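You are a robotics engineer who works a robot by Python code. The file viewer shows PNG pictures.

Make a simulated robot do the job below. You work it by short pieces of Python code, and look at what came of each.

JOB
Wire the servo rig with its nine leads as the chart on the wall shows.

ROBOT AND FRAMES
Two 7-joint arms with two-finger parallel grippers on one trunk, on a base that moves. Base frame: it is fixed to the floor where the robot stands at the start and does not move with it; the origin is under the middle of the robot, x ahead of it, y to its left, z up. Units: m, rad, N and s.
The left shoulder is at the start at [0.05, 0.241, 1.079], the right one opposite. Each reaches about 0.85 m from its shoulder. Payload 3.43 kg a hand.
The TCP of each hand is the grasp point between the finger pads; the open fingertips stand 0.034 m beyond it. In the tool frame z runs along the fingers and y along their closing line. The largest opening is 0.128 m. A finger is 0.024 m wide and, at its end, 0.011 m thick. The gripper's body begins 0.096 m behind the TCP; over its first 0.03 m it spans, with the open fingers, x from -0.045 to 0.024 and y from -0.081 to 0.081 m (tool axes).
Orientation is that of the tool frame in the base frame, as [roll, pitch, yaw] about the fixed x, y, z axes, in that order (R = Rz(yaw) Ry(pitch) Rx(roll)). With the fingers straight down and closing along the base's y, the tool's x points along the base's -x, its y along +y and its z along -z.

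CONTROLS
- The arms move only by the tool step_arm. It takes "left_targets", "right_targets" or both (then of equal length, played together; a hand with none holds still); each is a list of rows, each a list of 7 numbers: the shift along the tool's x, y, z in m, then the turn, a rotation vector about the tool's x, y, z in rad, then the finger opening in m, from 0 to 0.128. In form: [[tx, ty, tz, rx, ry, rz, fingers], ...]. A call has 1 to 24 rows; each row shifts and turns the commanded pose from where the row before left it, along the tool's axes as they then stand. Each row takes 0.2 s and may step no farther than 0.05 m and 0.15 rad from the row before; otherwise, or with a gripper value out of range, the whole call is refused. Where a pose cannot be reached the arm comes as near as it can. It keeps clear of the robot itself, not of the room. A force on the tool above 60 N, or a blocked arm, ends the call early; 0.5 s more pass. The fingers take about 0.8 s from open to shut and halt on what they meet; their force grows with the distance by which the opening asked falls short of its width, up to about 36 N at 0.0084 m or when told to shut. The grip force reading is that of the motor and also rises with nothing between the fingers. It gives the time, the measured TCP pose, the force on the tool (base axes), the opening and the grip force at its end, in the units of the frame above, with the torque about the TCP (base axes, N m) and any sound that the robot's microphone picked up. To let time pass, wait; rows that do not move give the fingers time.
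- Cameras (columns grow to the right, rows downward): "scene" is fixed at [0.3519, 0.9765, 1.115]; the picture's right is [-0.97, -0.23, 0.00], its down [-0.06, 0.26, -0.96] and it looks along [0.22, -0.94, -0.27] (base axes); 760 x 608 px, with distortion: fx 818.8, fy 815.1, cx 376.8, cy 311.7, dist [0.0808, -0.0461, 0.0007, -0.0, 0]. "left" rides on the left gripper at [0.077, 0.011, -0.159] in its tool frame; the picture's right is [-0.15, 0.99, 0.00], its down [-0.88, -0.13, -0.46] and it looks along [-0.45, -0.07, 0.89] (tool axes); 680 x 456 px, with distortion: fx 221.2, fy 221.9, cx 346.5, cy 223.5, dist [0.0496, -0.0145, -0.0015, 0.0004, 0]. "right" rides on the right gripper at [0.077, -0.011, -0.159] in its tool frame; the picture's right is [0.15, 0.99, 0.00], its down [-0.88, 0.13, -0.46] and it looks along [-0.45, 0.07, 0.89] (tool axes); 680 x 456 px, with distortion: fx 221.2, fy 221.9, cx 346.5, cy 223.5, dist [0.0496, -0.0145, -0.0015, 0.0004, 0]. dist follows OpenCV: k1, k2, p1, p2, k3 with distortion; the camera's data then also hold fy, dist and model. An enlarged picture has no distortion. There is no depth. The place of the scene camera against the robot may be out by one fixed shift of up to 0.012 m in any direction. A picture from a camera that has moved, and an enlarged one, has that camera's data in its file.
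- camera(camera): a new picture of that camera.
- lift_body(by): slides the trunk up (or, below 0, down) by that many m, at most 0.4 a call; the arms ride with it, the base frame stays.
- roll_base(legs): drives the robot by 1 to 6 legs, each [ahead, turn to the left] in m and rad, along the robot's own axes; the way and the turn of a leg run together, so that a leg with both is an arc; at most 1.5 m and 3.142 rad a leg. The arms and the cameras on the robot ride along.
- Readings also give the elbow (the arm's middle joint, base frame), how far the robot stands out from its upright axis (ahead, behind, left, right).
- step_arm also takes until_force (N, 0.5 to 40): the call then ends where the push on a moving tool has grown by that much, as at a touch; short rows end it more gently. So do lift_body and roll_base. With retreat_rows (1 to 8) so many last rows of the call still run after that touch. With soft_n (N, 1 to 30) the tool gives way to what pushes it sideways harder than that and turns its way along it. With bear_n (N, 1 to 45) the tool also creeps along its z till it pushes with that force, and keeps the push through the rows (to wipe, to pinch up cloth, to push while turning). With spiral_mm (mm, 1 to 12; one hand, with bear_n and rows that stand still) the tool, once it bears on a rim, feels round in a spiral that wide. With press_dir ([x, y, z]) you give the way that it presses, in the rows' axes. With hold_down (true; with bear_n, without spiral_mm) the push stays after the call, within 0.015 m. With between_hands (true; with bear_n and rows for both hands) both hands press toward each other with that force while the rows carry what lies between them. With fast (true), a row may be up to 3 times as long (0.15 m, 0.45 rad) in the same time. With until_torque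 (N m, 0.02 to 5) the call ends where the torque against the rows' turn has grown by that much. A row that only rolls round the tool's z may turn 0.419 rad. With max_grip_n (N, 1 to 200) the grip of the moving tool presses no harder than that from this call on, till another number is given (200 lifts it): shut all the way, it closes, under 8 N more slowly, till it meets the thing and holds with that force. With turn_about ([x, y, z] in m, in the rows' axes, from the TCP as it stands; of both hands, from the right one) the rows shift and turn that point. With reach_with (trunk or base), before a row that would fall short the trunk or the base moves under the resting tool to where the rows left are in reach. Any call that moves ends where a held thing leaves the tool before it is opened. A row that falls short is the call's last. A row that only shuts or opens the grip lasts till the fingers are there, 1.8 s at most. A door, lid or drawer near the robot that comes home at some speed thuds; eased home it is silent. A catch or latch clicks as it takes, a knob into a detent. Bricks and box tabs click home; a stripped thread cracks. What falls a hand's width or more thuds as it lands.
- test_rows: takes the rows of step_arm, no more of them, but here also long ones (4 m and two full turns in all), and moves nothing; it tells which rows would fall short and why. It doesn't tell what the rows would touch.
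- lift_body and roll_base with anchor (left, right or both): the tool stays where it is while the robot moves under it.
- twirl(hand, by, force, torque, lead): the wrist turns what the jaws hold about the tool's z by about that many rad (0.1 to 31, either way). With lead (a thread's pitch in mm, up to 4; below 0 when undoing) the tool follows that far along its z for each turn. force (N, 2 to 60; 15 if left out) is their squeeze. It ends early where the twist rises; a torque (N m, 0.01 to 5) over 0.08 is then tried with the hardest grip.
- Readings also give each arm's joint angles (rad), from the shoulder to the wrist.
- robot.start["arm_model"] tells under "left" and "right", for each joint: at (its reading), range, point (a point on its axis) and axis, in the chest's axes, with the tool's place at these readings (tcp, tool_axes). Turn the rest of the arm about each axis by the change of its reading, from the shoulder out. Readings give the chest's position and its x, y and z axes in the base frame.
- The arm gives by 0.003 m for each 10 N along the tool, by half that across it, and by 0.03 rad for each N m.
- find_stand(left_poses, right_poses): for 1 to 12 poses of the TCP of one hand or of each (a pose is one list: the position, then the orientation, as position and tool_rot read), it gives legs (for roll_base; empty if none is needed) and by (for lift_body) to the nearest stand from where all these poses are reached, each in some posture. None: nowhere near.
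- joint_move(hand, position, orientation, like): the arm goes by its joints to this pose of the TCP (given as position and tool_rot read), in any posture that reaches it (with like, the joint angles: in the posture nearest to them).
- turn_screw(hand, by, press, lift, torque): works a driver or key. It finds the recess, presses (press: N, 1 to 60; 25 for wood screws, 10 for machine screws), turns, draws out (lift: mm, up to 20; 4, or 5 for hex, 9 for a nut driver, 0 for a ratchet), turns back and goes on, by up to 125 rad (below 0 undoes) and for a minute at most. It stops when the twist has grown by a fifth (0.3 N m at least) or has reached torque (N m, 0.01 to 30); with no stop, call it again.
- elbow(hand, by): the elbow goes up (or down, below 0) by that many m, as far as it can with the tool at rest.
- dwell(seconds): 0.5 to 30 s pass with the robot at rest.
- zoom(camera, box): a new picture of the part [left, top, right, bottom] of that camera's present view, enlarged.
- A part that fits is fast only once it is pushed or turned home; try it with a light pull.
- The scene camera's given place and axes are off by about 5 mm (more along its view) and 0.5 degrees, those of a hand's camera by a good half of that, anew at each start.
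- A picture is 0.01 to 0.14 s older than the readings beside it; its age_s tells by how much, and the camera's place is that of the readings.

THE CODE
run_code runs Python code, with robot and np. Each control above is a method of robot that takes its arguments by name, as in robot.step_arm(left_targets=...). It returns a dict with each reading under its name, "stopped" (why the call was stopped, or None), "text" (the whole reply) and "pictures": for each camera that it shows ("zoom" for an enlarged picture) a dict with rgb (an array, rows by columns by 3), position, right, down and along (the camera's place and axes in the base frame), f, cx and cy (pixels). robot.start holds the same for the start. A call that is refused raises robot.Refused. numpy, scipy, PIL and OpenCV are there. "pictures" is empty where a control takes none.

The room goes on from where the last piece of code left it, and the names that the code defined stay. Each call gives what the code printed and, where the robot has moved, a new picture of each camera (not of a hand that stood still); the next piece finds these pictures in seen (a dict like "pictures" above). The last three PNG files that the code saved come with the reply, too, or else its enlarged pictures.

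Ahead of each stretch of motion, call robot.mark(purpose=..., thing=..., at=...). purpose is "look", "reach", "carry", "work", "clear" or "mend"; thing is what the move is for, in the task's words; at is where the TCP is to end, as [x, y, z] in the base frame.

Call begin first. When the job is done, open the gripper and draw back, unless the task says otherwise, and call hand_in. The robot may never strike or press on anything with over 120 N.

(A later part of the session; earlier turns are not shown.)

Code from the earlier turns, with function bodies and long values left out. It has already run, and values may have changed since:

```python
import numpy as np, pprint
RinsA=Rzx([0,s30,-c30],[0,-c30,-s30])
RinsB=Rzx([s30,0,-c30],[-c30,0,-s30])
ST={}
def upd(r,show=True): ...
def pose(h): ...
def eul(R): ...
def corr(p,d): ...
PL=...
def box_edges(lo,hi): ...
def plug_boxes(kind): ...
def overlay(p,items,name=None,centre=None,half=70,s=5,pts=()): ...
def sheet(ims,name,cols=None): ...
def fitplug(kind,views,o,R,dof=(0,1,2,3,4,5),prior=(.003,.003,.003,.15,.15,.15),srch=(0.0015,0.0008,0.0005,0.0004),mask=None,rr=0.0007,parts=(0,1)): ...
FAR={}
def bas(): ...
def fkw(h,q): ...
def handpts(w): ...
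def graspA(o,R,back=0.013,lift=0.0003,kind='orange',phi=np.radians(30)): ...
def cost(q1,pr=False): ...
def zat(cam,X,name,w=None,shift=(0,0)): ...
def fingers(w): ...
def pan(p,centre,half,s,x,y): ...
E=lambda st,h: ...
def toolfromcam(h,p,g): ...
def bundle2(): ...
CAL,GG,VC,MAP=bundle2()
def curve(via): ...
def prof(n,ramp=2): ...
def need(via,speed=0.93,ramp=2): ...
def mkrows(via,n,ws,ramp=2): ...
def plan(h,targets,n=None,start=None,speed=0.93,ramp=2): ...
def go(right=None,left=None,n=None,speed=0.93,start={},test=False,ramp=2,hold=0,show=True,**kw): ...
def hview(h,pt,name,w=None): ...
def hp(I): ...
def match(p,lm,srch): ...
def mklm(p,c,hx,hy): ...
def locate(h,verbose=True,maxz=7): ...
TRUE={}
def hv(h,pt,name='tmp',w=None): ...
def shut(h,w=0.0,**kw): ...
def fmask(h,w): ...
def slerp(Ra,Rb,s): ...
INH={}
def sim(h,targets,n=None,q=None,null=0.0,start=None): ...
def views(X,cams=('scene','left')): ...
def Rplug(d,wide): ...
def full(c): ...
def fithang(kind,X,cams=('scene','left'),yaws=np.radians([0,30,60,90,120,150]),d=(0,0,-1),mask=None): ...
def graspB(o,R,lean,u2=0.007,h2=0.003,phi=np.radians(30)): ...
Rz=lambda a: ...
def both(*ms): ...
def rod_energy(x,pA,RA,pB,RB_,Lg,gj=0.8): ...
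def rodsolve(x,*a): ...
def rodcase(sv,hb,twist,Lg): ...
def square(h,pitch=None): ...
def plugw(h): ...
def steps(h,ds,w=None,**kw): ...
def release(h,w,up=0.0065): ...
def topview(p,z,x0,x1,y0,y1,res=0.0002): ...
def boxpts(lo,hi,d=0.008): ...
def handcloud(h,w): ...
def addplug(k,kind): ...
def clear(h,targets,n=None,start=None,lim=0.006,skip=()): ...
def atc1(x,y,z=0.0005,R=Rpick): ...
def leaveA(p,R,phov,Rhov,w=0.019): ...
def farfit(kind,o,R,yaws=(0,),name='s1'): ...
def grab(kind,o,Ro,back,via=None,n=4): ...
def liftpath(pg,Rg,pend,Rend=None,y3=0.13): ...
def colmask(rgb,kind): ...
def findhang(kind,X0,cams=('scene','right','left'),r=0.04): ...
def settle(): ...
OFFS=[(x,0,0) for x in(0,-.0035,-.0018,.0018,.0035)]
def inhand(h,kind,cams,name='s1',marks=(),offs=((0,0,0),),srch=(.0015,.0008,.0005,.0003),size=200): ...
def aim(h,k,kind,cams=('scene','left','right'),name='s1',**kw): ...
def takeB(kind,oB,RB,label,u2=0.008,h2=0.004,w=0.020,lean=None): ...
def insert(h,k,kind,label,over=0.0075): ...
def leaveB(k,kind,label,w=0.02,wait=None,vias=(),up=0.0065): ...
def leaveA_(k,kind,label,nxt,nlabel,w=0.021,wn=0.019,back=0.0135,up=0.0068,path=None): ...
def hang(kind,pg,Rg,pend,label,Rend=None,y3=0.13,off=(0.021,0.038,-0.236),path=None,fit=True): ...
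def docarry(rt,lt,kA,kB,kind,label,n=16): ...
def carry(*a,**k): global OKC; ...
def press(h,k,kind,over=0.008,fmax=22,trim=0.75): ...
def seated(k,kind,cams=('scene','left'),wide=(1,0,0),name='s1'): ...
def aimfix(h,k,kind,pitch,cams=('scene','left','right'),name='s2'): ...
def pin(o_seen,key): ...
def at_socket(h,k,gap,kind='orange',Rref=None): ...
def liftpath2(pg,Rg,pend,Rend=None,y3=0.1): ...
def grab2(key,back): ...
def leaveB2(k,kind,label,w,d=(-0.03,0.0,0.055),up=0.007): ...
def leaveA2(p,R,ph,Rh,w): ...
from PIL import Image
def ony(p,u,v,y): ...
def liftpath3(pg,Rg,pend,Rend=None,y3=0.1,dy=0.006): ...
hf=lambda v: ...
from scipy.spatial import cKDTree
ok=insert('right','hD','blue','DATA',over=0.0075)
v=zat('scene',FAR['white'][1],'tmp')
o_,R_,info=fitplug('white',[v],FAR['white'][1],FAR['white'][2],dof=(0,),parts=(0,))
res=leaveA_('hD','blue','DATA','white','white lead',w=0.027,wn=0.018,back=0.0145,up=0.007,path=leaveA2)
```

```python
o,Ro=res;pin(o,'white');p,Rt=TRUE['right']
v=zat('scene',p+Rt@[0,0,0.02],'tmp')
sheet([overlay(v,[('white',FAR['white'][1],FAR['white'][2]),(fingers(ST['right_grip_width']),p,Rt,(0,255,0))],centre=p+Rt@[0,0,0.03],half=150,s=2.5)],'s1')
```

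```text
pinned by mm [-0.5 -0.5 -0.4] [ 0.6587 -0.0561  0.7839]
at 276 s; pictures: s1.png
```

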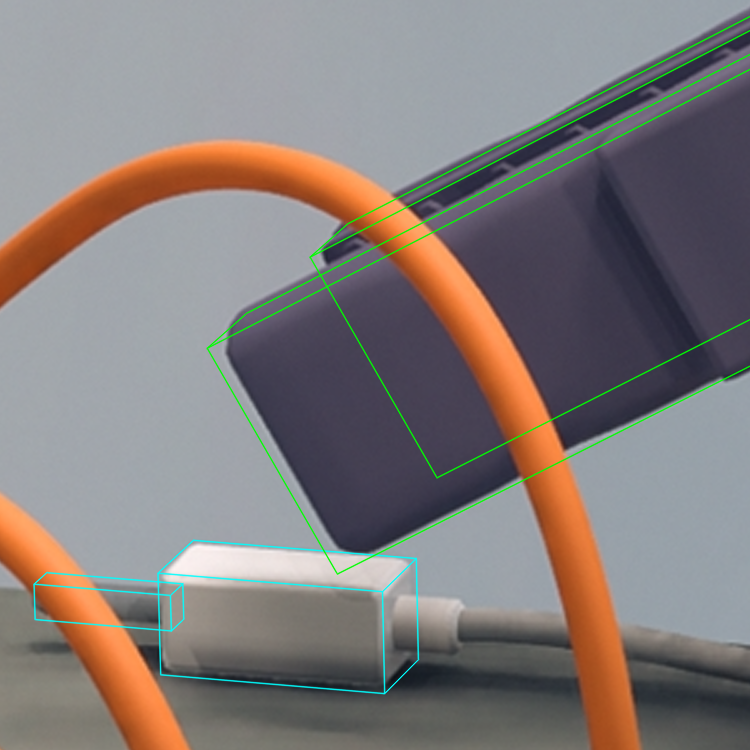

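```python
pg,Rg=grab2('white',0.0145)
print(ST['right_grip_width'],ST['right_force'])
pend=[0.425,0.215,1.095]
rt=liftpath3(pg,Rg,pend,None,0.085,dy=0.012);lt=[(np.array([0.383,0.27,0.917]),RinsB,0.024)]
clear('right',rt,start=TRUE['right']);clear('left',lt,start=TRUE['left']);n=min(24,need([pose('right')]+rt)+1)
r=go(right=rt,left=lt,start=TRUE,test=True,n=n)
```

```text
t 277.8 stopped None
  right [0.6671, -0.0531, 0.7688] [-3.137, -1.053, -0.02] F [0.5, -0.1, 0.0] w 0.009 35.9 q [ 1.26  0.82 -2.13  1.47 -0.16 -0.84 -0.94]
  left [0.3597, 0.2752, 0.8725] [3.138, 0.523, -3.14] F [-0.7, 0.1, 0.0] w 0.0239 0.0 q [ 1.55  0.31 -1.93  2.18 -2.33  1.39 -1.31]
locate right 0 marks, rms 0.00 px bad [] tool [ 0.6669 -0.0531  0.7695] - reading (mm) [-0.2 -0.   0.7] sd [0.68 0.68 0.67 1.05 1.05 1.06]
plug [ 0.704  -0.0534  0.7451] yaw deg 0.9 n 18 med 0.03 mm inl 0.94
pinned by mm [ 0.2 -2.3  0.3] [ 0.6671 -0.0554  0.7698]
grasp error mm [ 0.5 -0.3  1.6]
[-0.0026  0.      0.0443]
0.009 [0.5, -0.1, 0.0]
clearance right {}
clearance left {}
23 every row is in reach
at 278 s; pictures: scene, right, s2.png
```

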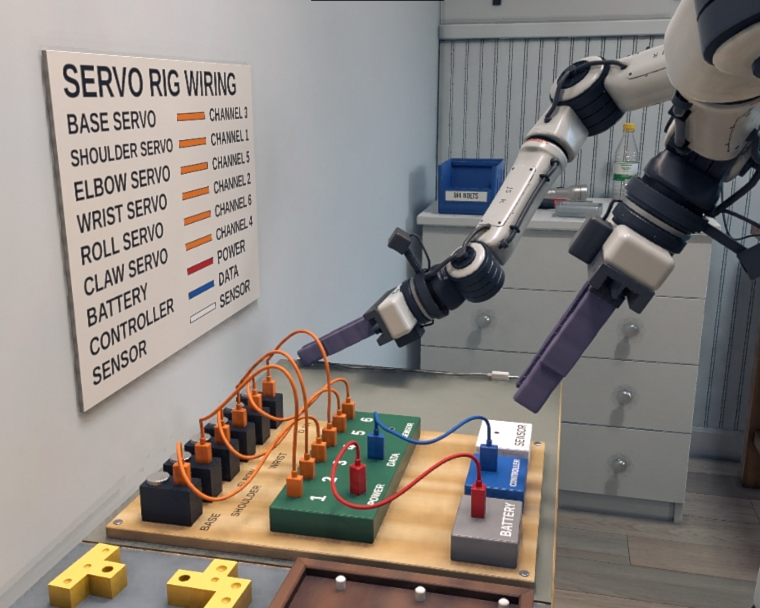

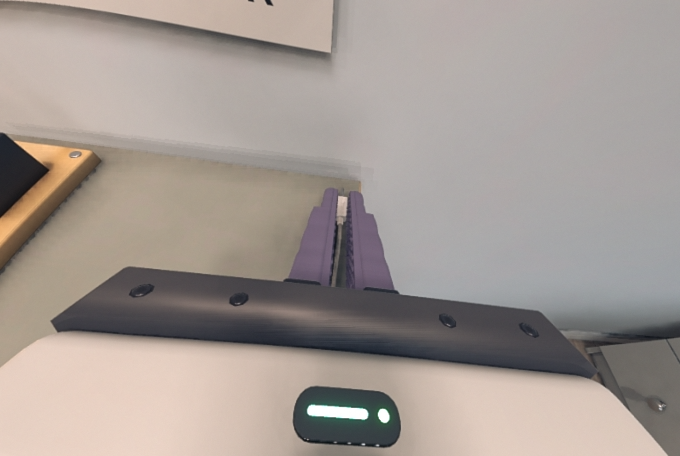

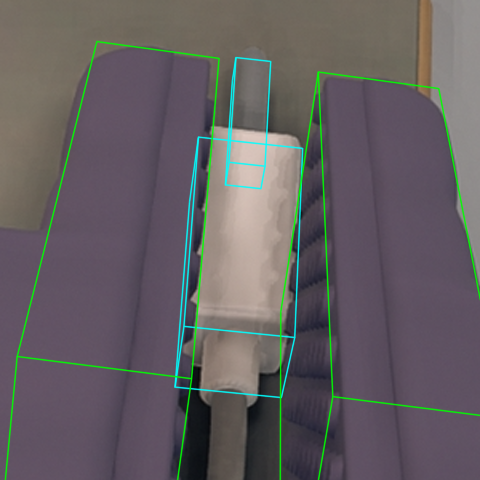

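```python
robot.mark(purpose='carry',thing='white lead',at=[float(a) for a in pend]);go(right=rt,left=lt,start=TRUE,n=n);settle()
upd(robot.dwell(seconds=0.8),False);settle();locate('left');locate('right')
X0=np.array([0.4505,0.254,0.857]);vs=views(X0,('scene','left','right'))
hf=lambda v:int(0.035*v['f']/((X0-v['position'])@v['along']))
sheet([overlay(v,[('white',X0-[0,0,0.011],Rplug([0,0,-1],[1,0.2,0]))],centre=X0,half=hf(v),s=250/hf(v)) for v in vs],'s1')
```

```text
t 282.9 stopped None
  right [0.4237, 0.2148, 1.0936] [3.138, 0.157, -2.388] F [0.2, -0.3, -0.3] w 0.0089 35.8 q [ 2.18  0.43 -1.82  1.75  2.01 -1.38  0.7 ]
  left [0.3842, 0.2701, 0.9176] [3.138, 0.523, 3.141] F [0.1, -0.7, -0.3] w 0.0239 0.1 q [ 1.65  0.31 -1.83  2.14 -2.17  1.39 -1.41]
locate left 13 marks, rms 0.14 px bad [] tool [0.384  0.2693 0.9178] - reading (mm) [-0.1 -0.9  0.4] sd [0.21 0.22 0.13 0.59 0.54 0.51]
locate right 11 marks, rms 0.08 px bad [] tool [0.4236 0.2147 1.0941] - reading (mm) [-0.  -0.2  0.5] sd [0.4  0.43 0.3  0.84 0.75 0.66]
at 286 s; pictures: scene, right, left, s1.png
```

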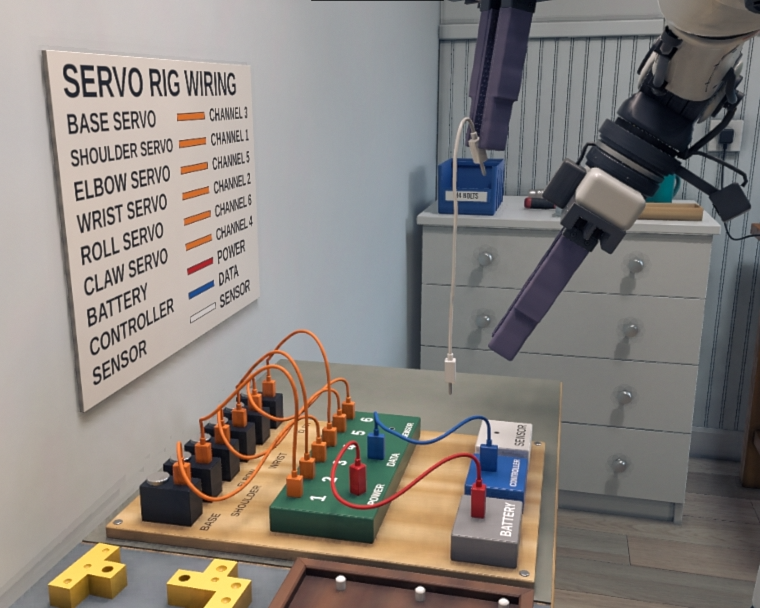

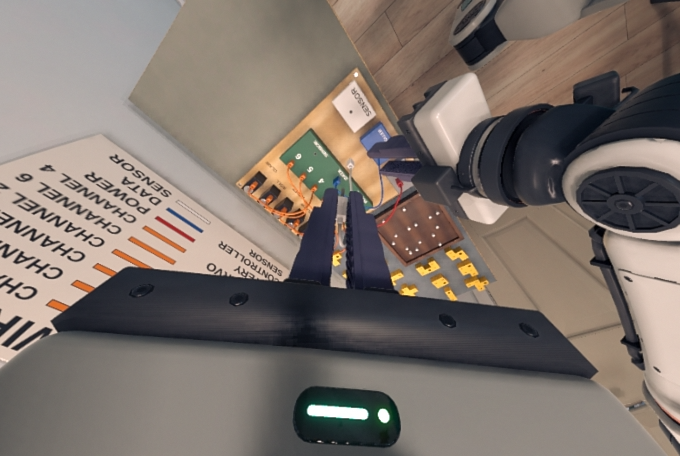

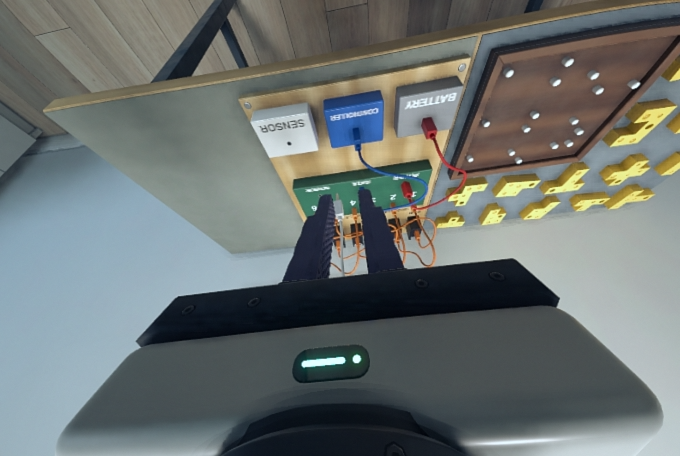

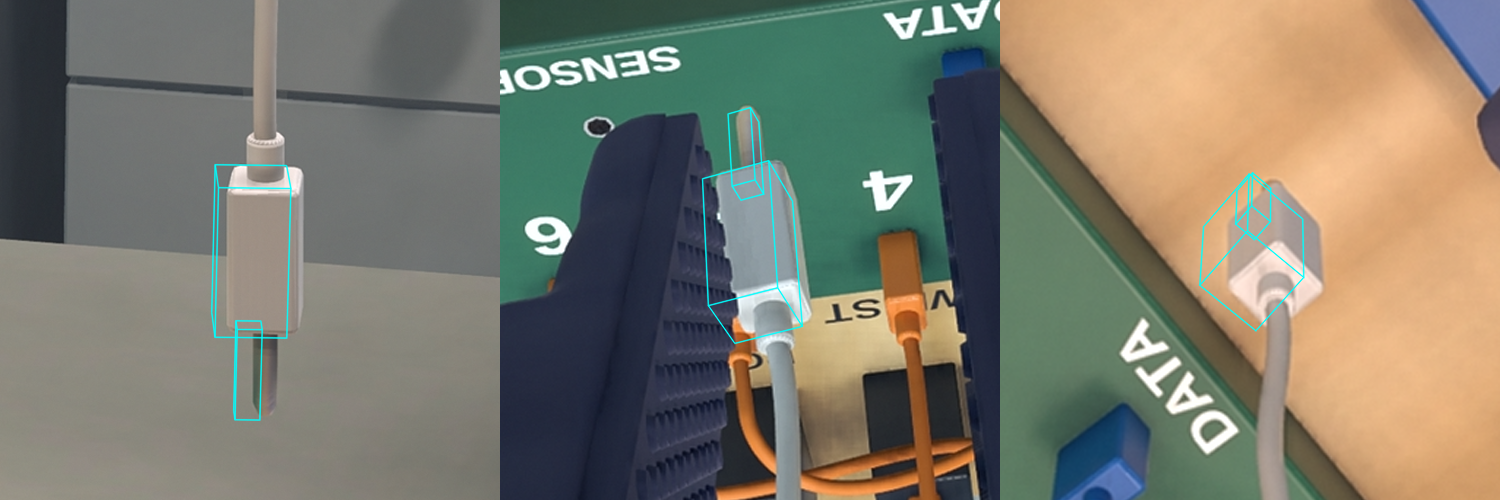

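```python
oB,RB=fithang('white',np.array([0.448,0.2545,0.8575]),('scene','left','right'),yaws=np.radians([0,15,30,60]),mask=both(fmask('left',0.024),fmask('right',0.009)))
inhand('right','white',('scene','right'),name='s2',offs=OFFS)
```

```text
plug [0.4481 0.2555 0.8473] dir [-0.011 -0.037 -0.999] wide [-0.07   0.997 -0.037] yaw deg 94.0 n 277 med 0.06 mm inl 0.86
right plug [0.4299 0.2203 1.0498] dir [-0.252 -0.233 -0.939] wide [ 0.685 -0.728 -0.003] n 119 med 0.04 mm inl 0.99 | in hand [-0.0014 -0.0003  0.0451] pitch 29.1
at 286 s; pictures: s1.png, s2.png
```

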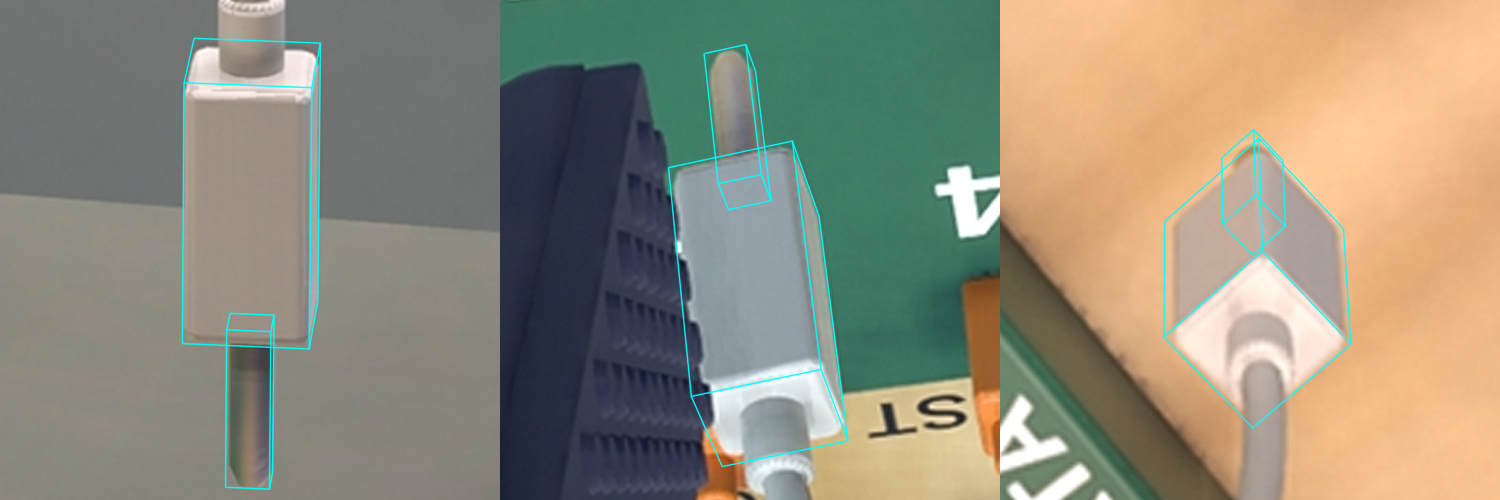

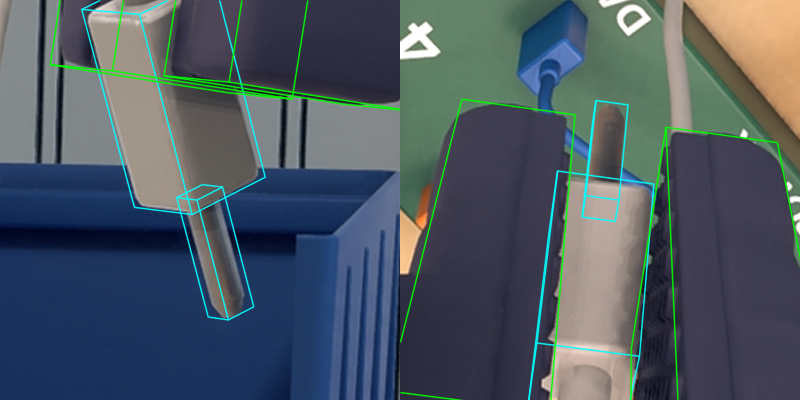

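```python
vs=views(oB,('scene','left','right'));mk=both(fmask('left',0.024),fmask('right',0.009));res=[]
for L in(0.020,0.0205,0.021,0.0215,0.022):
    for Wd in (0.0093,0.0096,0.010):
      PL['white'].update(L=L,H=Wd,W=Wd)
      o,R,info=fitplug('white',vs,oB,RB,prior=(.003,.003,.003,.5,.2,.2),srch=(.001,.0006,.0004),mask=mk)
      print(L,Wd,o.round(4),R[:,0].round(3),'yaw %.1f'%np.degrees(np.arctan2(R[1,1],R[0,1])),info);res.append((int(info.split()[1])*float(info.split()[-1]),L,Wd,o,R))
_,L,Wd,o,R=max(res,key=lambda a:a[0]);PL['white'].update(L=L,H=Wd,W=Wd);print(L,Wd)
hf=lambda v:int(0.02*v['f']/((o-v['position'])@v['along']))
sheet([overlay(v,[('white',o,R)],centre=o-R[:,0]*0.004,half=hf(v),s=250/hf(v)) for v in vs],'s1')
```

```text
0.02 0.0093 [0.4482 0.2556 0.8467] [-0.029 -0.058 -0.998] yaw 93.7 n 245 med 0.08 mm inl 0.85
0.02 0.0096 [0.448  0.2556 0.8472] [-0.019 -0.055 -0.998] yaw 91.4 n 253 med 0.07 mm inl 0.92
0.02 0.01 [0.4481 0.2555 0.8473] [-0.015 -0.041 -0.999] yaw 94.0 n 254 med 0.05 mm inl 0.83
0.0205 0.0093 [0.4482 0.2556 0.8467] [-0.029 -0.057 -0.998] yaw 93.8 n 248 med 0.08 mm inl 0.86
0.0205 0.0096 [0.448  0.2556 0.8472] [-0.021 -0.054 -0.998] yaw 91.6 n 265 med 0.08 mm inl 0.94
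0.0205 0.01 [0.4481 0.2555 0.8479] [-0.016 -0.041 -0.999] yaw 93.8 n 258 med 0.05 mm inl 0.90
0.021 0.0093 [0.4482 0.2556 0.8467] [-0.029 -0.058 -0.998] yaw 93.8 n 253 med 0.08 mm inl 0.89
0.021 0.0096 [0.448  0.2556 0.8473] [-0.021 -0.051 -0.998] yaw 92.0 n 261 med 0.07 mm inl 0.97
0.021 0.01 [0.4481 0.2555 0.8473] [-0.014 -0.042 -0.999] yaw 93.9 n 270 med 0.05 mm inl 0.84
0.0215 0.0093 [0.4482 0.2556 0.8468] [-0.026 -0.058 -0.998] yaw 93.7 n 258 med 0.08 mm inl 0.88
0.0215 0.0096 [0.448  0.2556 0.8472] [-0.019 -0.047 -0.999] yaw 92.0 n 267 med 0.07 mm inl 0.98
0.0215 0.01 [0.4481 0.2554 0.8473] [-0.013 -0.04  -0.999] yaw 93.9 n 276 med 0.04 mm inl 0.86
0.022 0.0093 [0.4482 0.2556 0.8467] [-0.025 -0.056 -0.998] yaw 93.8 n 266 med 0.08 mm inl 0.89
0.022 0.0096 [0.448  0.2556 0.847 ] [-0.018 -0.048 -0.999] yaw 91.9 n 286 med 0.07 mm inl 0.96
0.022 0.01 [0.4481 0.2554 0.8472] [-0.013 -0.037 -0.999] yaw 94.1 n 280 med 0.06 mm inl 0.84
0.022 0.0096
at 286 s; pictures: s1.png
```

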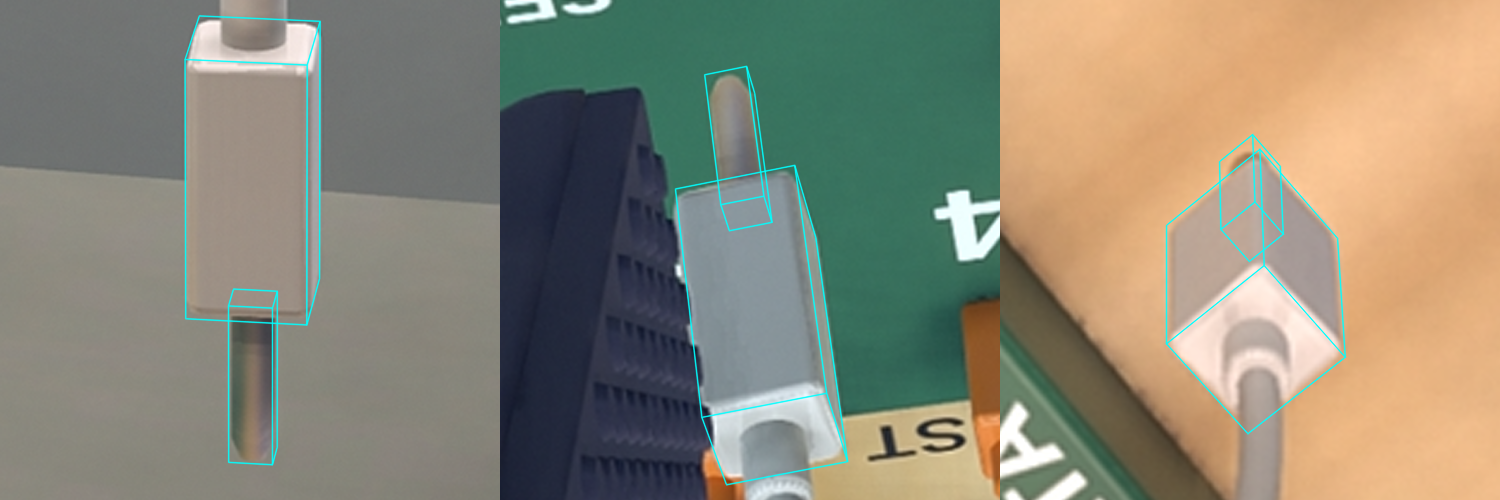

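```python
PL['white'].update(L=0.0214,W=0.0097,H=0.0097,tl=0.0136)
oB=o+[0,0,0.0003];RB=R
res=takeB('white',oB,RB,'white lead',u2=0.008,h2=0.0055,w=0.022)
print(ST['left_grip_width'])
```

```text
clearance left {}
7 every row is in reach
t 289.1 stopped None
  right [0.4237, 0.2149, 1.0936] [3.138, 0.156, -2.388] F [0.5, 1.1, 0.5] w 0.0089 35.8 q [ 2.18  0.43 -1.82  1.75  2.01 -1.38  0.7 ]
  left [0.4349, 0.2566, 0.8887] [-3.093, 0.505, -3.089] F [0.1, 0.1, 0.2] w 0.0091 36.5 q [ 1.58  0.26 -1.84  1.92 -2.18  1.27 -1.5 ]
locate left 14 marks, rms 0.10 px bad [] tool [0.434  0.2567 0.8882] - reading (mm) [-0.9  0.1 -0.5] sd [0.17 0.15 0.08 0.5  0.49 0.46]
locate right 11 marks, rms 0.08 px bad [] tool [0.4236 0.2147 1.0941] - reading (mm) [-0.1 -0.2  0.5] sd [0.4  0.43 0.3  0.84 0.75 0.66]
left plug [0.448  0.2552 0.8473] dir [ 0.001 -0.044 -0.999] wide [-1.    -0.027  0.   ] n 69 med 0.03 mm inl 1.00 | in hand [ 0.0077 -0.0001  0.0425] pitch 29.0
0.0091
at 289 s; pictures: scene, left, s1.png
```

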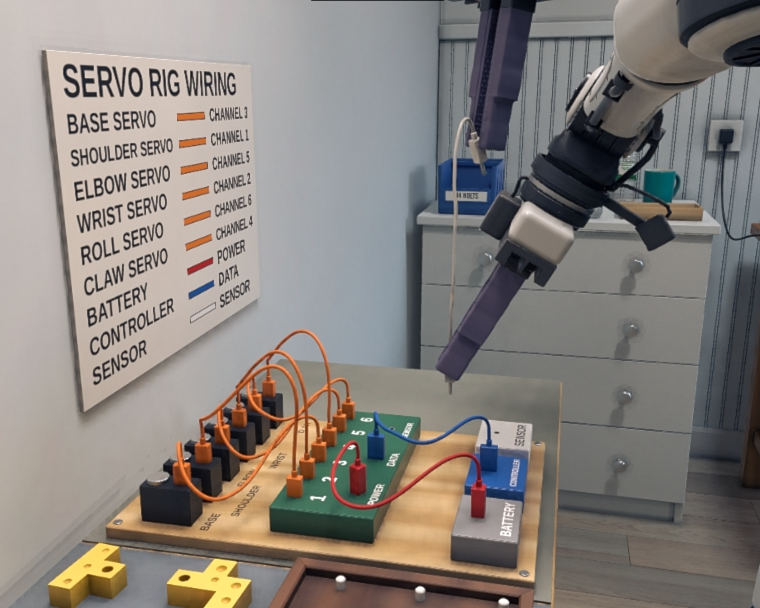

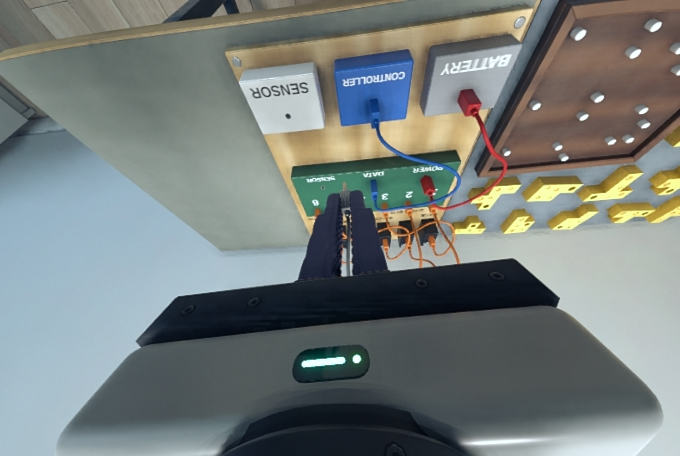

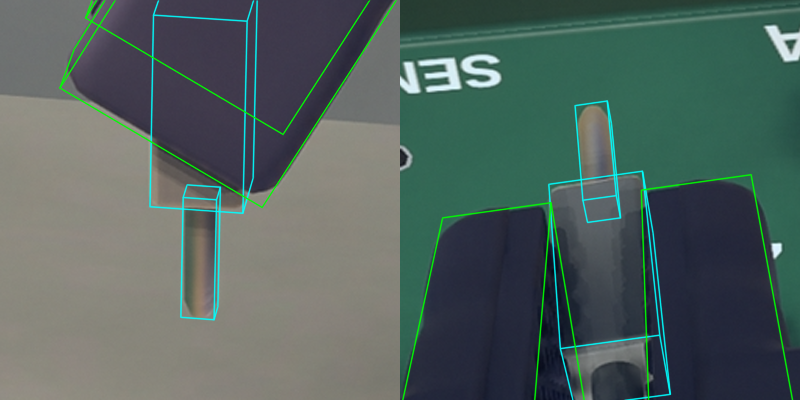

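```python
square('left',29.5);square('right',29.6);Rr=TRUE['right'][1];PLN={}
for a in (0,-15,-30):
    rt,lt=carry('hS','S','white',RA=Rz(a)@RinsA,viaA=lambda p,R:[(np.array([0.478,p[1]-0.01,0.99]),slerp(Rr,R,0.5)),(p+[-0.002,-0.005,0.045],R)],viaB=lambda p,R:[(p+[0.012,0.015,0.035],R)])
    print(a,OKC,rt[-1][0],eul(rt[-1][1]),lt[-1][0],eul(lt[-1][1]));PLN[a]=(rt,lt,OKC)
    _,Pr,Rr_=plan('right',rt,16,TRUE['right']);_,Pl,Rl_=plan('left',lt,16,TRUE['left'])
    print([round(1000*cKDTree(a_+handcloud('right',0.01)@b.T).query(c+handcloud('left',0.01)@d.T)[0].min()) for a_,b,c,d in zip(Pr,Rr_,Pl,Rl_)])
    print([round(1000*np.linalg.norm((a_+b@INH['right'][0])-(c+d@INH['left'][0]))) for a_,b,c,d in zip(Pr,Rr_,Pl,Rl_)])
    clear('right',[(rt[-1][0]-[0,0,0.0206],rt[-1][1])],start=rt[-1][:2])
Image.fromarray(zat('scene',MAP['hS'],'tmp')['rgb'][150:450,200:560]).save('s1.png')
```

```text
clearance right {}
clearance left {}
16 every row is in reach
0 True [0.5113 0.195  0.8358] [3.141592653589793, 0.5166174585903218, -1.5707963267948966] [0.3924 0.2037 0.8361] [3.141592653589793, 0.5148721293383272, 3.141592653589793]
[20, 26, 31, 35, 41, 46, 49, 52, 55, 61, 63, 63, 61, 58, 59, 60]
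[201, 190, 174, 161, 148, 137, 127, 120, 116, 114, 112, 111, 108, 106, 106, 106]
clearance right {'hub': (np.float64(3.0), 1.0)}
clearance right {}
clearance left {}
16 every row is in reach
-15 True [0.5053 0.1959 0.8358] [-3.141592653589793, 0.5166174585903218, -1.8325957145940457] [0.3924 0.2037 0.8361] [3.141592653589793, 0.5148721293383272, 3.141592653589793]
[20, 26, 32, 35, 37, 40, 40, 40, 41, 46, 46, 44, 41, 42, 43, 43]
[201, 191, 176, 163, 150, 138, 128, 120, 115, 111, 109, 107, 106, 105, 106, 106]
clearance right {'hub': (np.float64(3.0), 1.0)}
clearance right {}
clearance left {}
16 every row is in reach
-30 True [0.4996 0.1984 0.8358] [3.1415926535897927, 0.5166174585903214, -2.0943951023931953] [0.3924 0.2037 0.8361] [3.141592653589793, 0.5148721293383272, 3.141592653589793]
[20, 26, 31, 35, 37, 38, 37, 34, 30, 28, 25, 22, 22, 22, 22, 22]
[201, 191, 177, 165, 153, 142, 132, 123, 116, 111, 108, 106, 105, 105, 106, 106]
clearance right {'hub': (np.float64(3.0), 1.0)}
at 289 s; pictures: scene, s1.png
```

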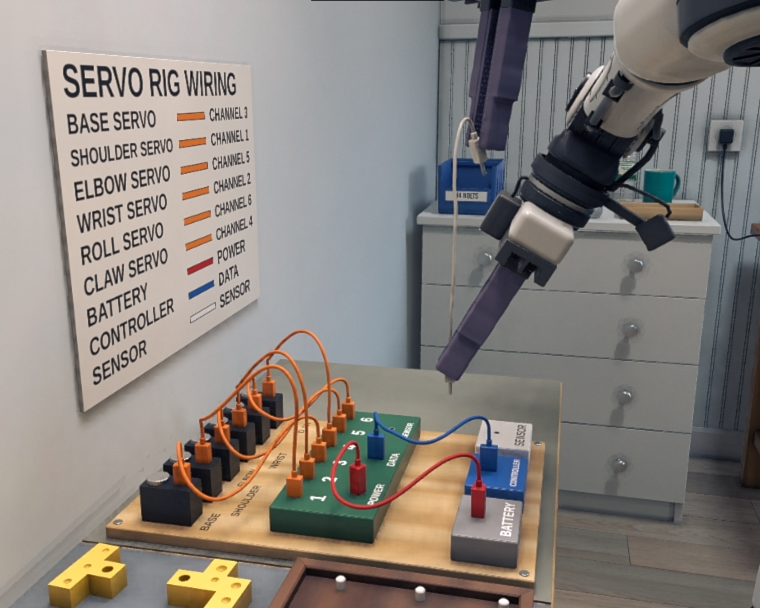

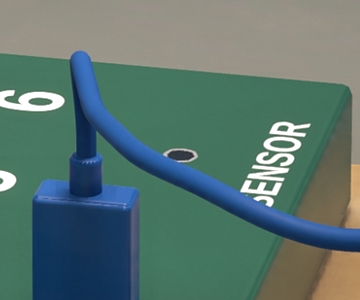

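```python
rt,lt,OKC=PLN[0]
if OKC: docarry(rt,lt,'hS','S','white','white lead')
```

```text
t 292.8 stopped None
  right [0.5121, 0.1959, 0.8358] [3.14, 0.519, -1.576] F [0.7, 0.3, -0.2] w 0.0089 36.1 q [ 1.49  0.66 -1.86  1.54  1.83 -0.78 -0.63]
  left [0.3941, 0.2039, 0.8356] [-3.142, 0.513, 3.141] F [0.1, -0.6, -0.3] w 0.009 36.5 q [ 1.48  0.06 -1.92  1.89 -2.3   1.35 -1.34]
locate left 11 marks, rms 0.15 px bad [] tool [0.3929 0.2036 0.8365] - reading (mm) [-1.2 -0.3  0.9] sd [0.14 0.13 0.12 0.46 0.48 0.47]
locate right 14 marks, rms 0.16 px bad [] tool [0.5122 0.1954 0.8374] - reading (mm) [ 0.1 -0.5  1.6] sd [0.13 0.13 0.06 0.5  0.45 0.28]
left plug [0.4072 0.2034 0.7957] dir [ 0.011 -0.    -1.   ] wide [-1.    -0.002 -0.011] n 98 med 0.07 mm inl 0.89 | in hand [ 0.0077 -0.0002  0.0426] pitch 28.9
   tip - socket (mm) [ 0.67 -0.2   5.34]
right plug [0.5124 0.2188 0.799 ] dir [-0.001  0.01  -1.   ] wide [ 1.    -0.003 -0.001] n 124 med 0.04 mm inl 0.98 | in hand [-0.0014 -0.0001  0.045 ] pitch 29.1
   tip - socket (mm) [0.71 0.43 8.65]
at 293 s; pictures: scene, right, left, s1.png, s2.png
```

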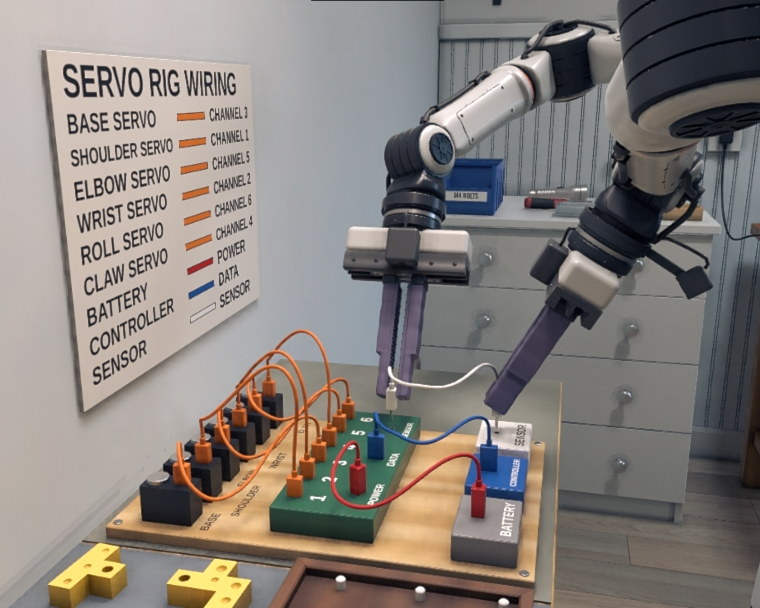

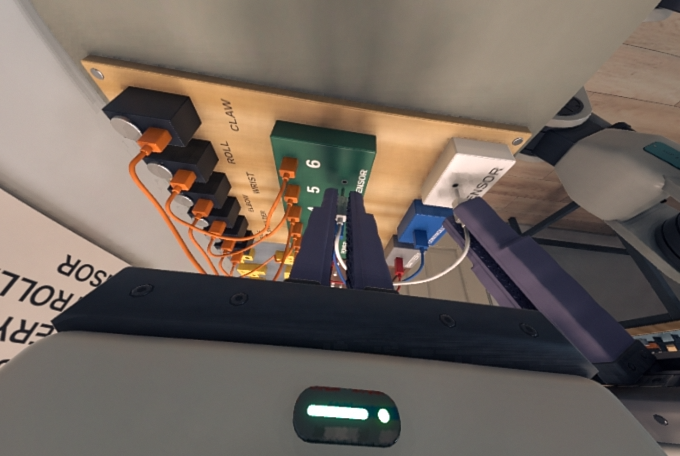

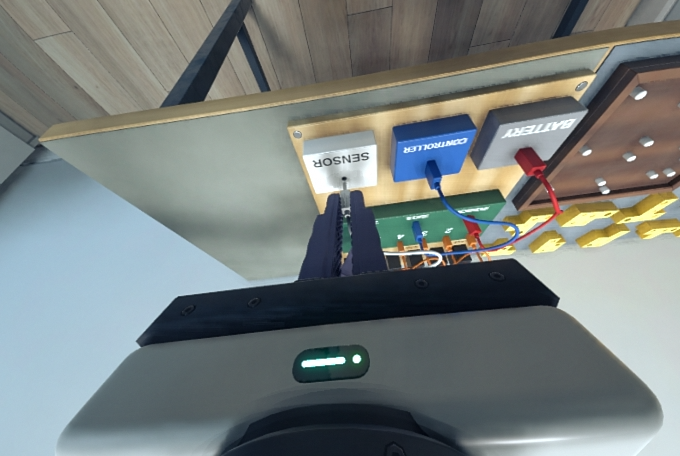

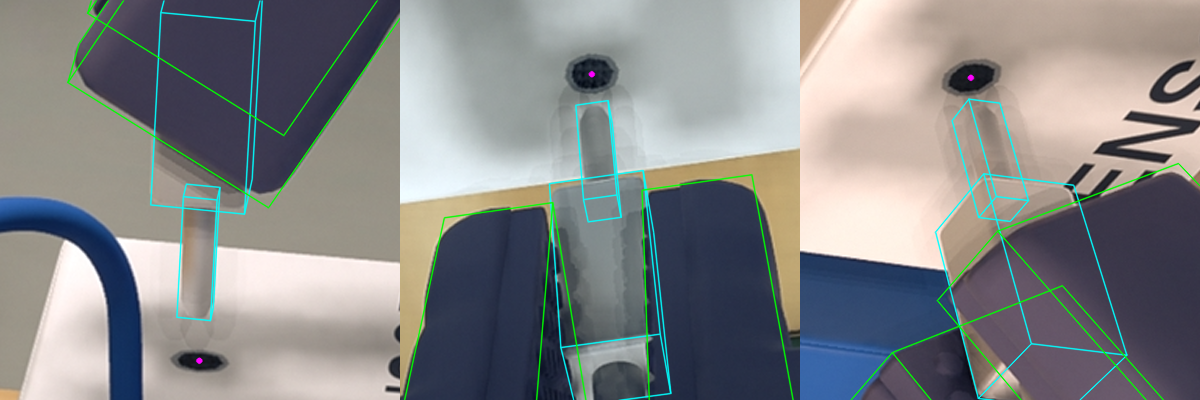

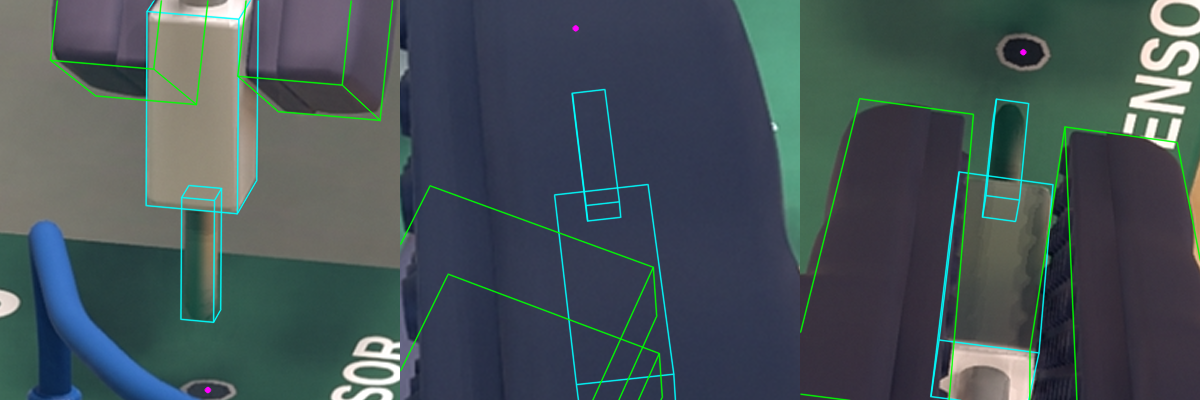

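```python
ok=insert('left','S','white','the sensor')
ims=seated('S','white',('scene','left','right'))
```

```text
left t 295.5 stopped None F [-2.0, 3.2, 17.4] heard snap
locate left 8 marks, rms 0.15 px bad [] tool [0.3919 0.2036 0.8173] - reading (mm) [-0.8 -0.5  1.3] sd [0.15 0.14 0.13 0.52 0.58 0.51]
front face - socket (mm) [-0.13 -0.12 -0.13] OK
S front face over the surface -0.00 mm n 43 med 0.15 mm inl 0.79
at 296 s; pictures: scene, left, s1.png
```

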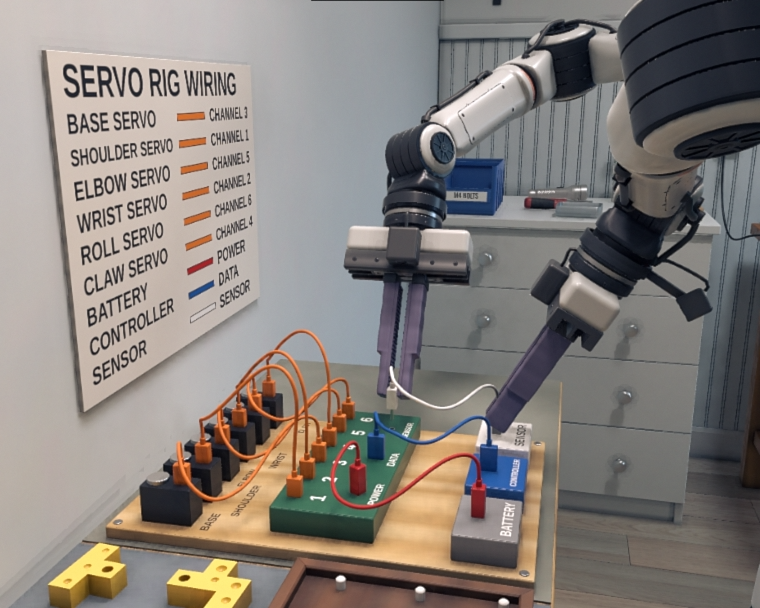

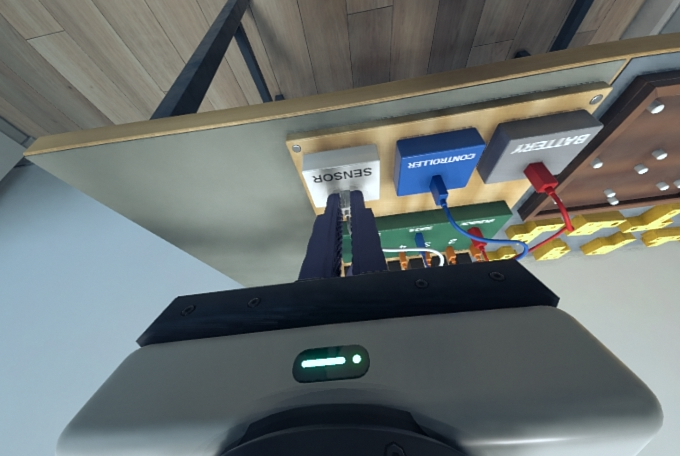

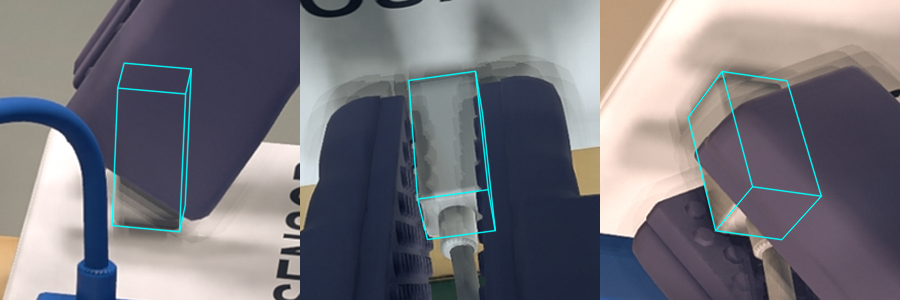

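```python
p,R=pose('left');fin=np.array([0.335,0.235,0.94])
lt=[(p+[-0.018,0,0.026],R,0.023),(fin,RinsB,0.06)]
r=go(left=lt,test=True)
if 'every row' in r['text']:
    robot.mark(purpose='clear',thing='plug in the sensor',at=[float(a) for a in fin]);release('left',0.023,0.007);addplug('S','white')
    p,R=pose('left');lt=[(p+[-0.018,0,0.026],R,0.023),(fin,RinsB,0.06)]
    go(left=lt,show=False);settle();locate('left');locate('right')
    seated('S','white',('scene','left','right'));aimfix('right','hS','white',29.5)
```

```text
6 every row is in reach
left t 296.8 stopped None [0.3926, 0.2032, 0.8168] F [0.3, 0.8, 0.7] T [0.01, 0.01, 0.01] w 0.0228 {'left_mean force': [0.14, -0.27, 0.08], 'right_mean force': [-0.06, 0.36, 0.11]}
locate left 12 marks, rms 0.09 px bad [] tool [0.3341 0.2361 0.9402] - reading (mm) [-0.2 -0.3 -0.1] sd [0.25 0.26 0.19 0.59 0.56 0.58]
locate right 12 marks, rms 0.17 px bad [] tool [0.5122 0.1953 0.8376] - reading (mm) [ 0.1 -0.1  0.4] sd [0.14 0.14 0.07 0.57 0.48 0.32]
S front face over the surface 0.05 mm n 273 med 0.10 mm inl 0.88
right n 188 med 0.05 mm inl 0.99 in hand [-0.0016 -0.0001  0.0453] tip - socket (mm) [0.67 0.56 8.63] dir [-0.001  0.003 -1.   ]
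at 298 s; pictures: scene, left, s1.png, s2.png
```

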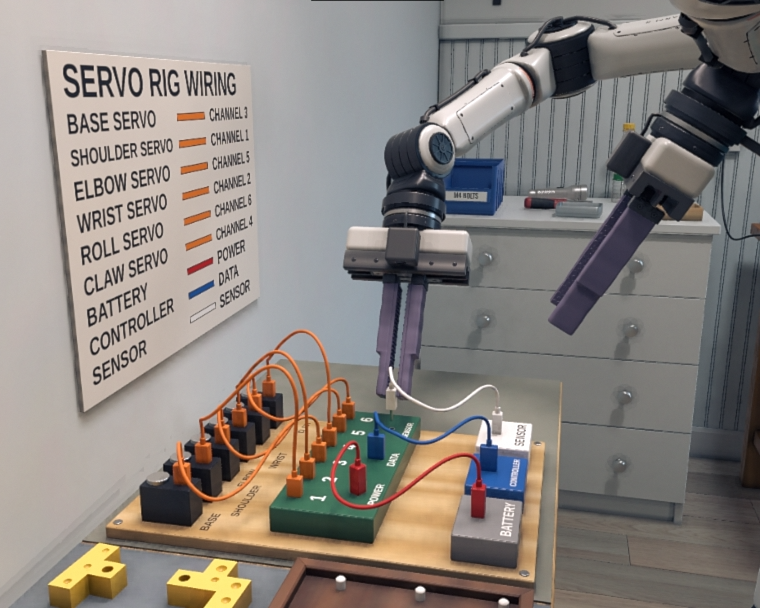

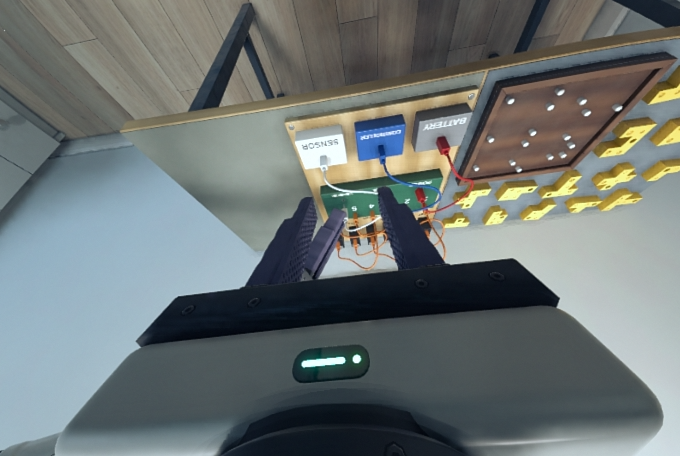

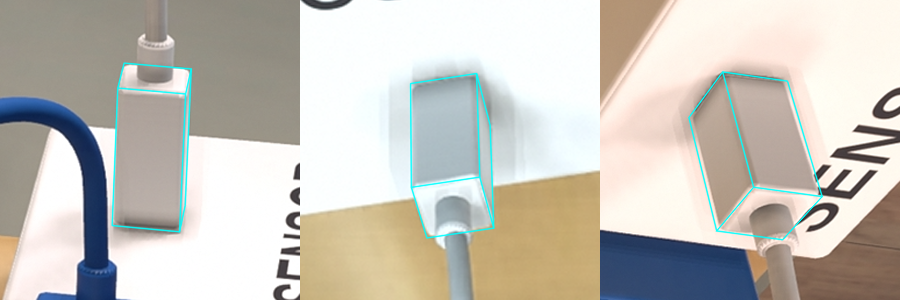

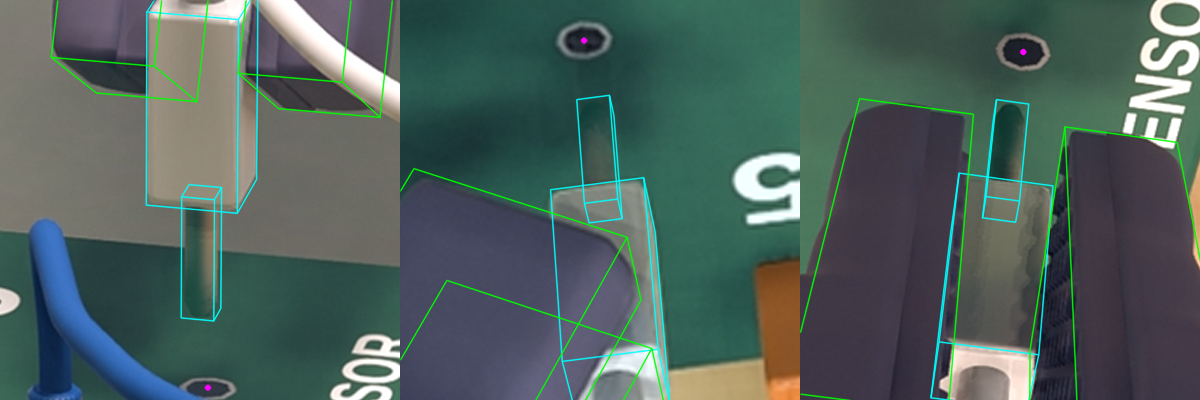

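```python
ok=insert('right','hS','white','SENSOR',over=0.0075)
ims=seated('hS','white',('scene','left','right'))
```

```text
right t 300.7 stopped None F [-1.6, -3.0, 14.1] heard snap
locate right 9 marks, rms 0.17 px bad [] tool [0.5114 0.1946 0.8149] - reading (mm) [-0.5  0.4  0.6] sd [0.14 0.15 0.07 0.62 0.5  0.31]
front face - socket (mm) [ 0.    0.22 -0.21] OK
hS front face over the surface -0.19 mm n 101 med 0.11 mm inl 0.84
at 301 s; pictures: scene, right, s1.png
```

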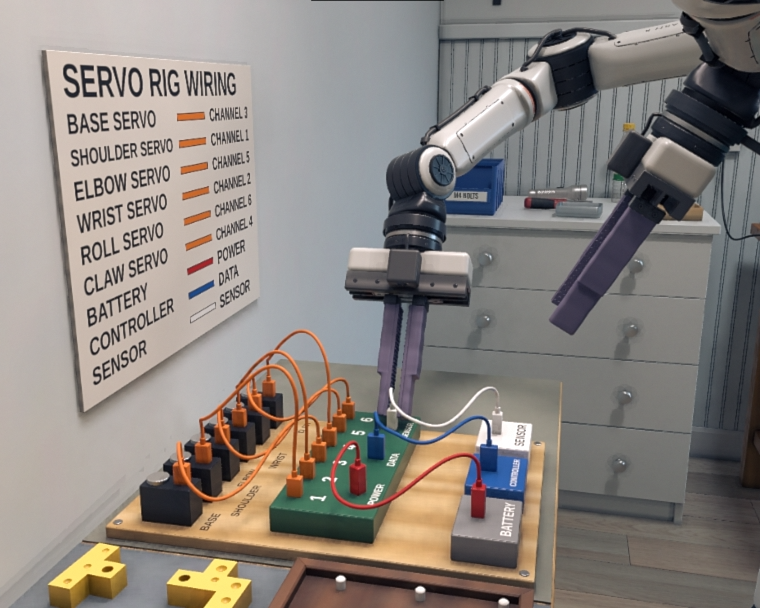

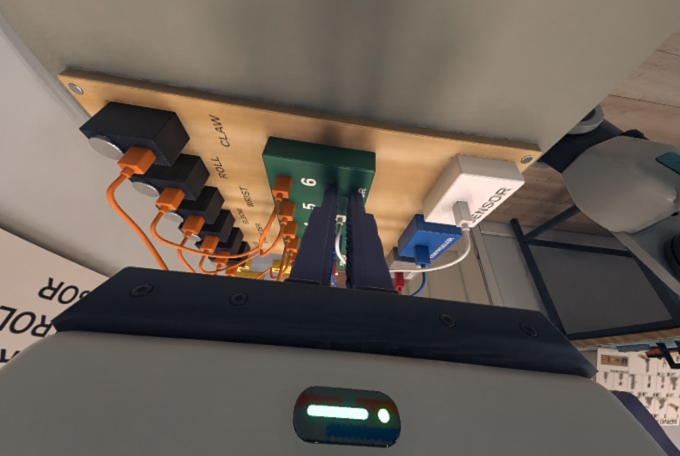

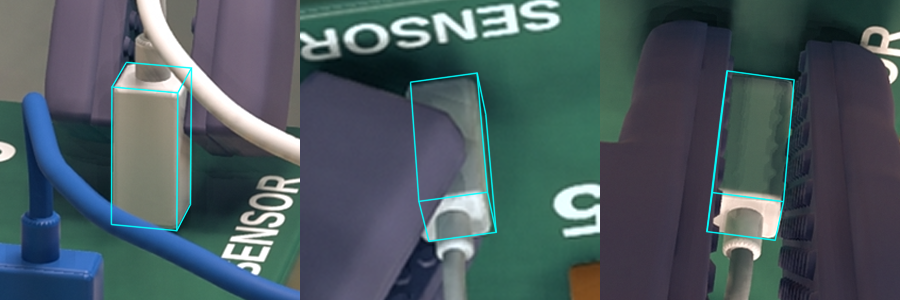

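```python
p,R=pose('right');fin=np.array([0.50,0.115,0.94])
mkrt=lambda p,R:[(p+[-0.002,-0.028,0.042],R,0.023),(fin,R,0.06)]
rt=mkrt(p,R);clear('right',rt);r=go(right=rt,test=True)
if 'every row' in r['text']:
    robot.mark(purpose='clear',thing='plug in SENSOR',at=[float(a) for a in fin]);release('right',0.023,0.007);addplug('hS','white')
    go(right=mkrt(*pose('right')));settle();locate('left');locate('right')
Image.fromarray(robot.zoom(camera='scene',box=[100,300,570,590])['pictures']['zoom']['rgb']).save('s1.png')
```

```text
clearance right {'hub': (np.float64(3.5), 0.03)}
6 every row is in reach
right t 301.8 stopped None [0.5107, 0.1944, 0.8135] F [-0.9, 0.1, -0.5] T [-0.03, 0.0, 0.01] w 0.0228 {'left_mean force': [-0.26, 0.06, -0.61], 'right_mean force': [-0.09, 0.02, 0.04]}
t 303.6 stopped None
  right [0.5007, 0.1154, 0.9376] [3.139, 0.518, -1.575] F [0.0, 0.0, -0.2] w 0.0597 0.0 q [ 1.64  0.94 -1.79  1.75  1.91 -0.98 -0.68]
  left [0.3353, 0.2372, 0.9396] [-3.138, 0.525, 3.14] F [0.1, -0.6, 0.5] w 0.0598 0.1 q [ 1.64  0.19 -1.77  2.24 -2.13  1.54 -1.24]
locate left 12 marks, rms 0.13 px bad [] tool [0.3343 0.236  0.9396] - reading (mm) [-1.  -1.2  0. ] sd [0.25 0.26 0.19 0.59 0.56 0.57]
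locate right 15 marks, rms 0.08 px bad [] tool [0.5006 0.1153 0.9388] - reading (mm) [-0.1 -0.1  1.2] sd [0.28 0.27 0.16 0.68 0.67 0.46]
at 304 s; pictures: scene, right, s1.png
```

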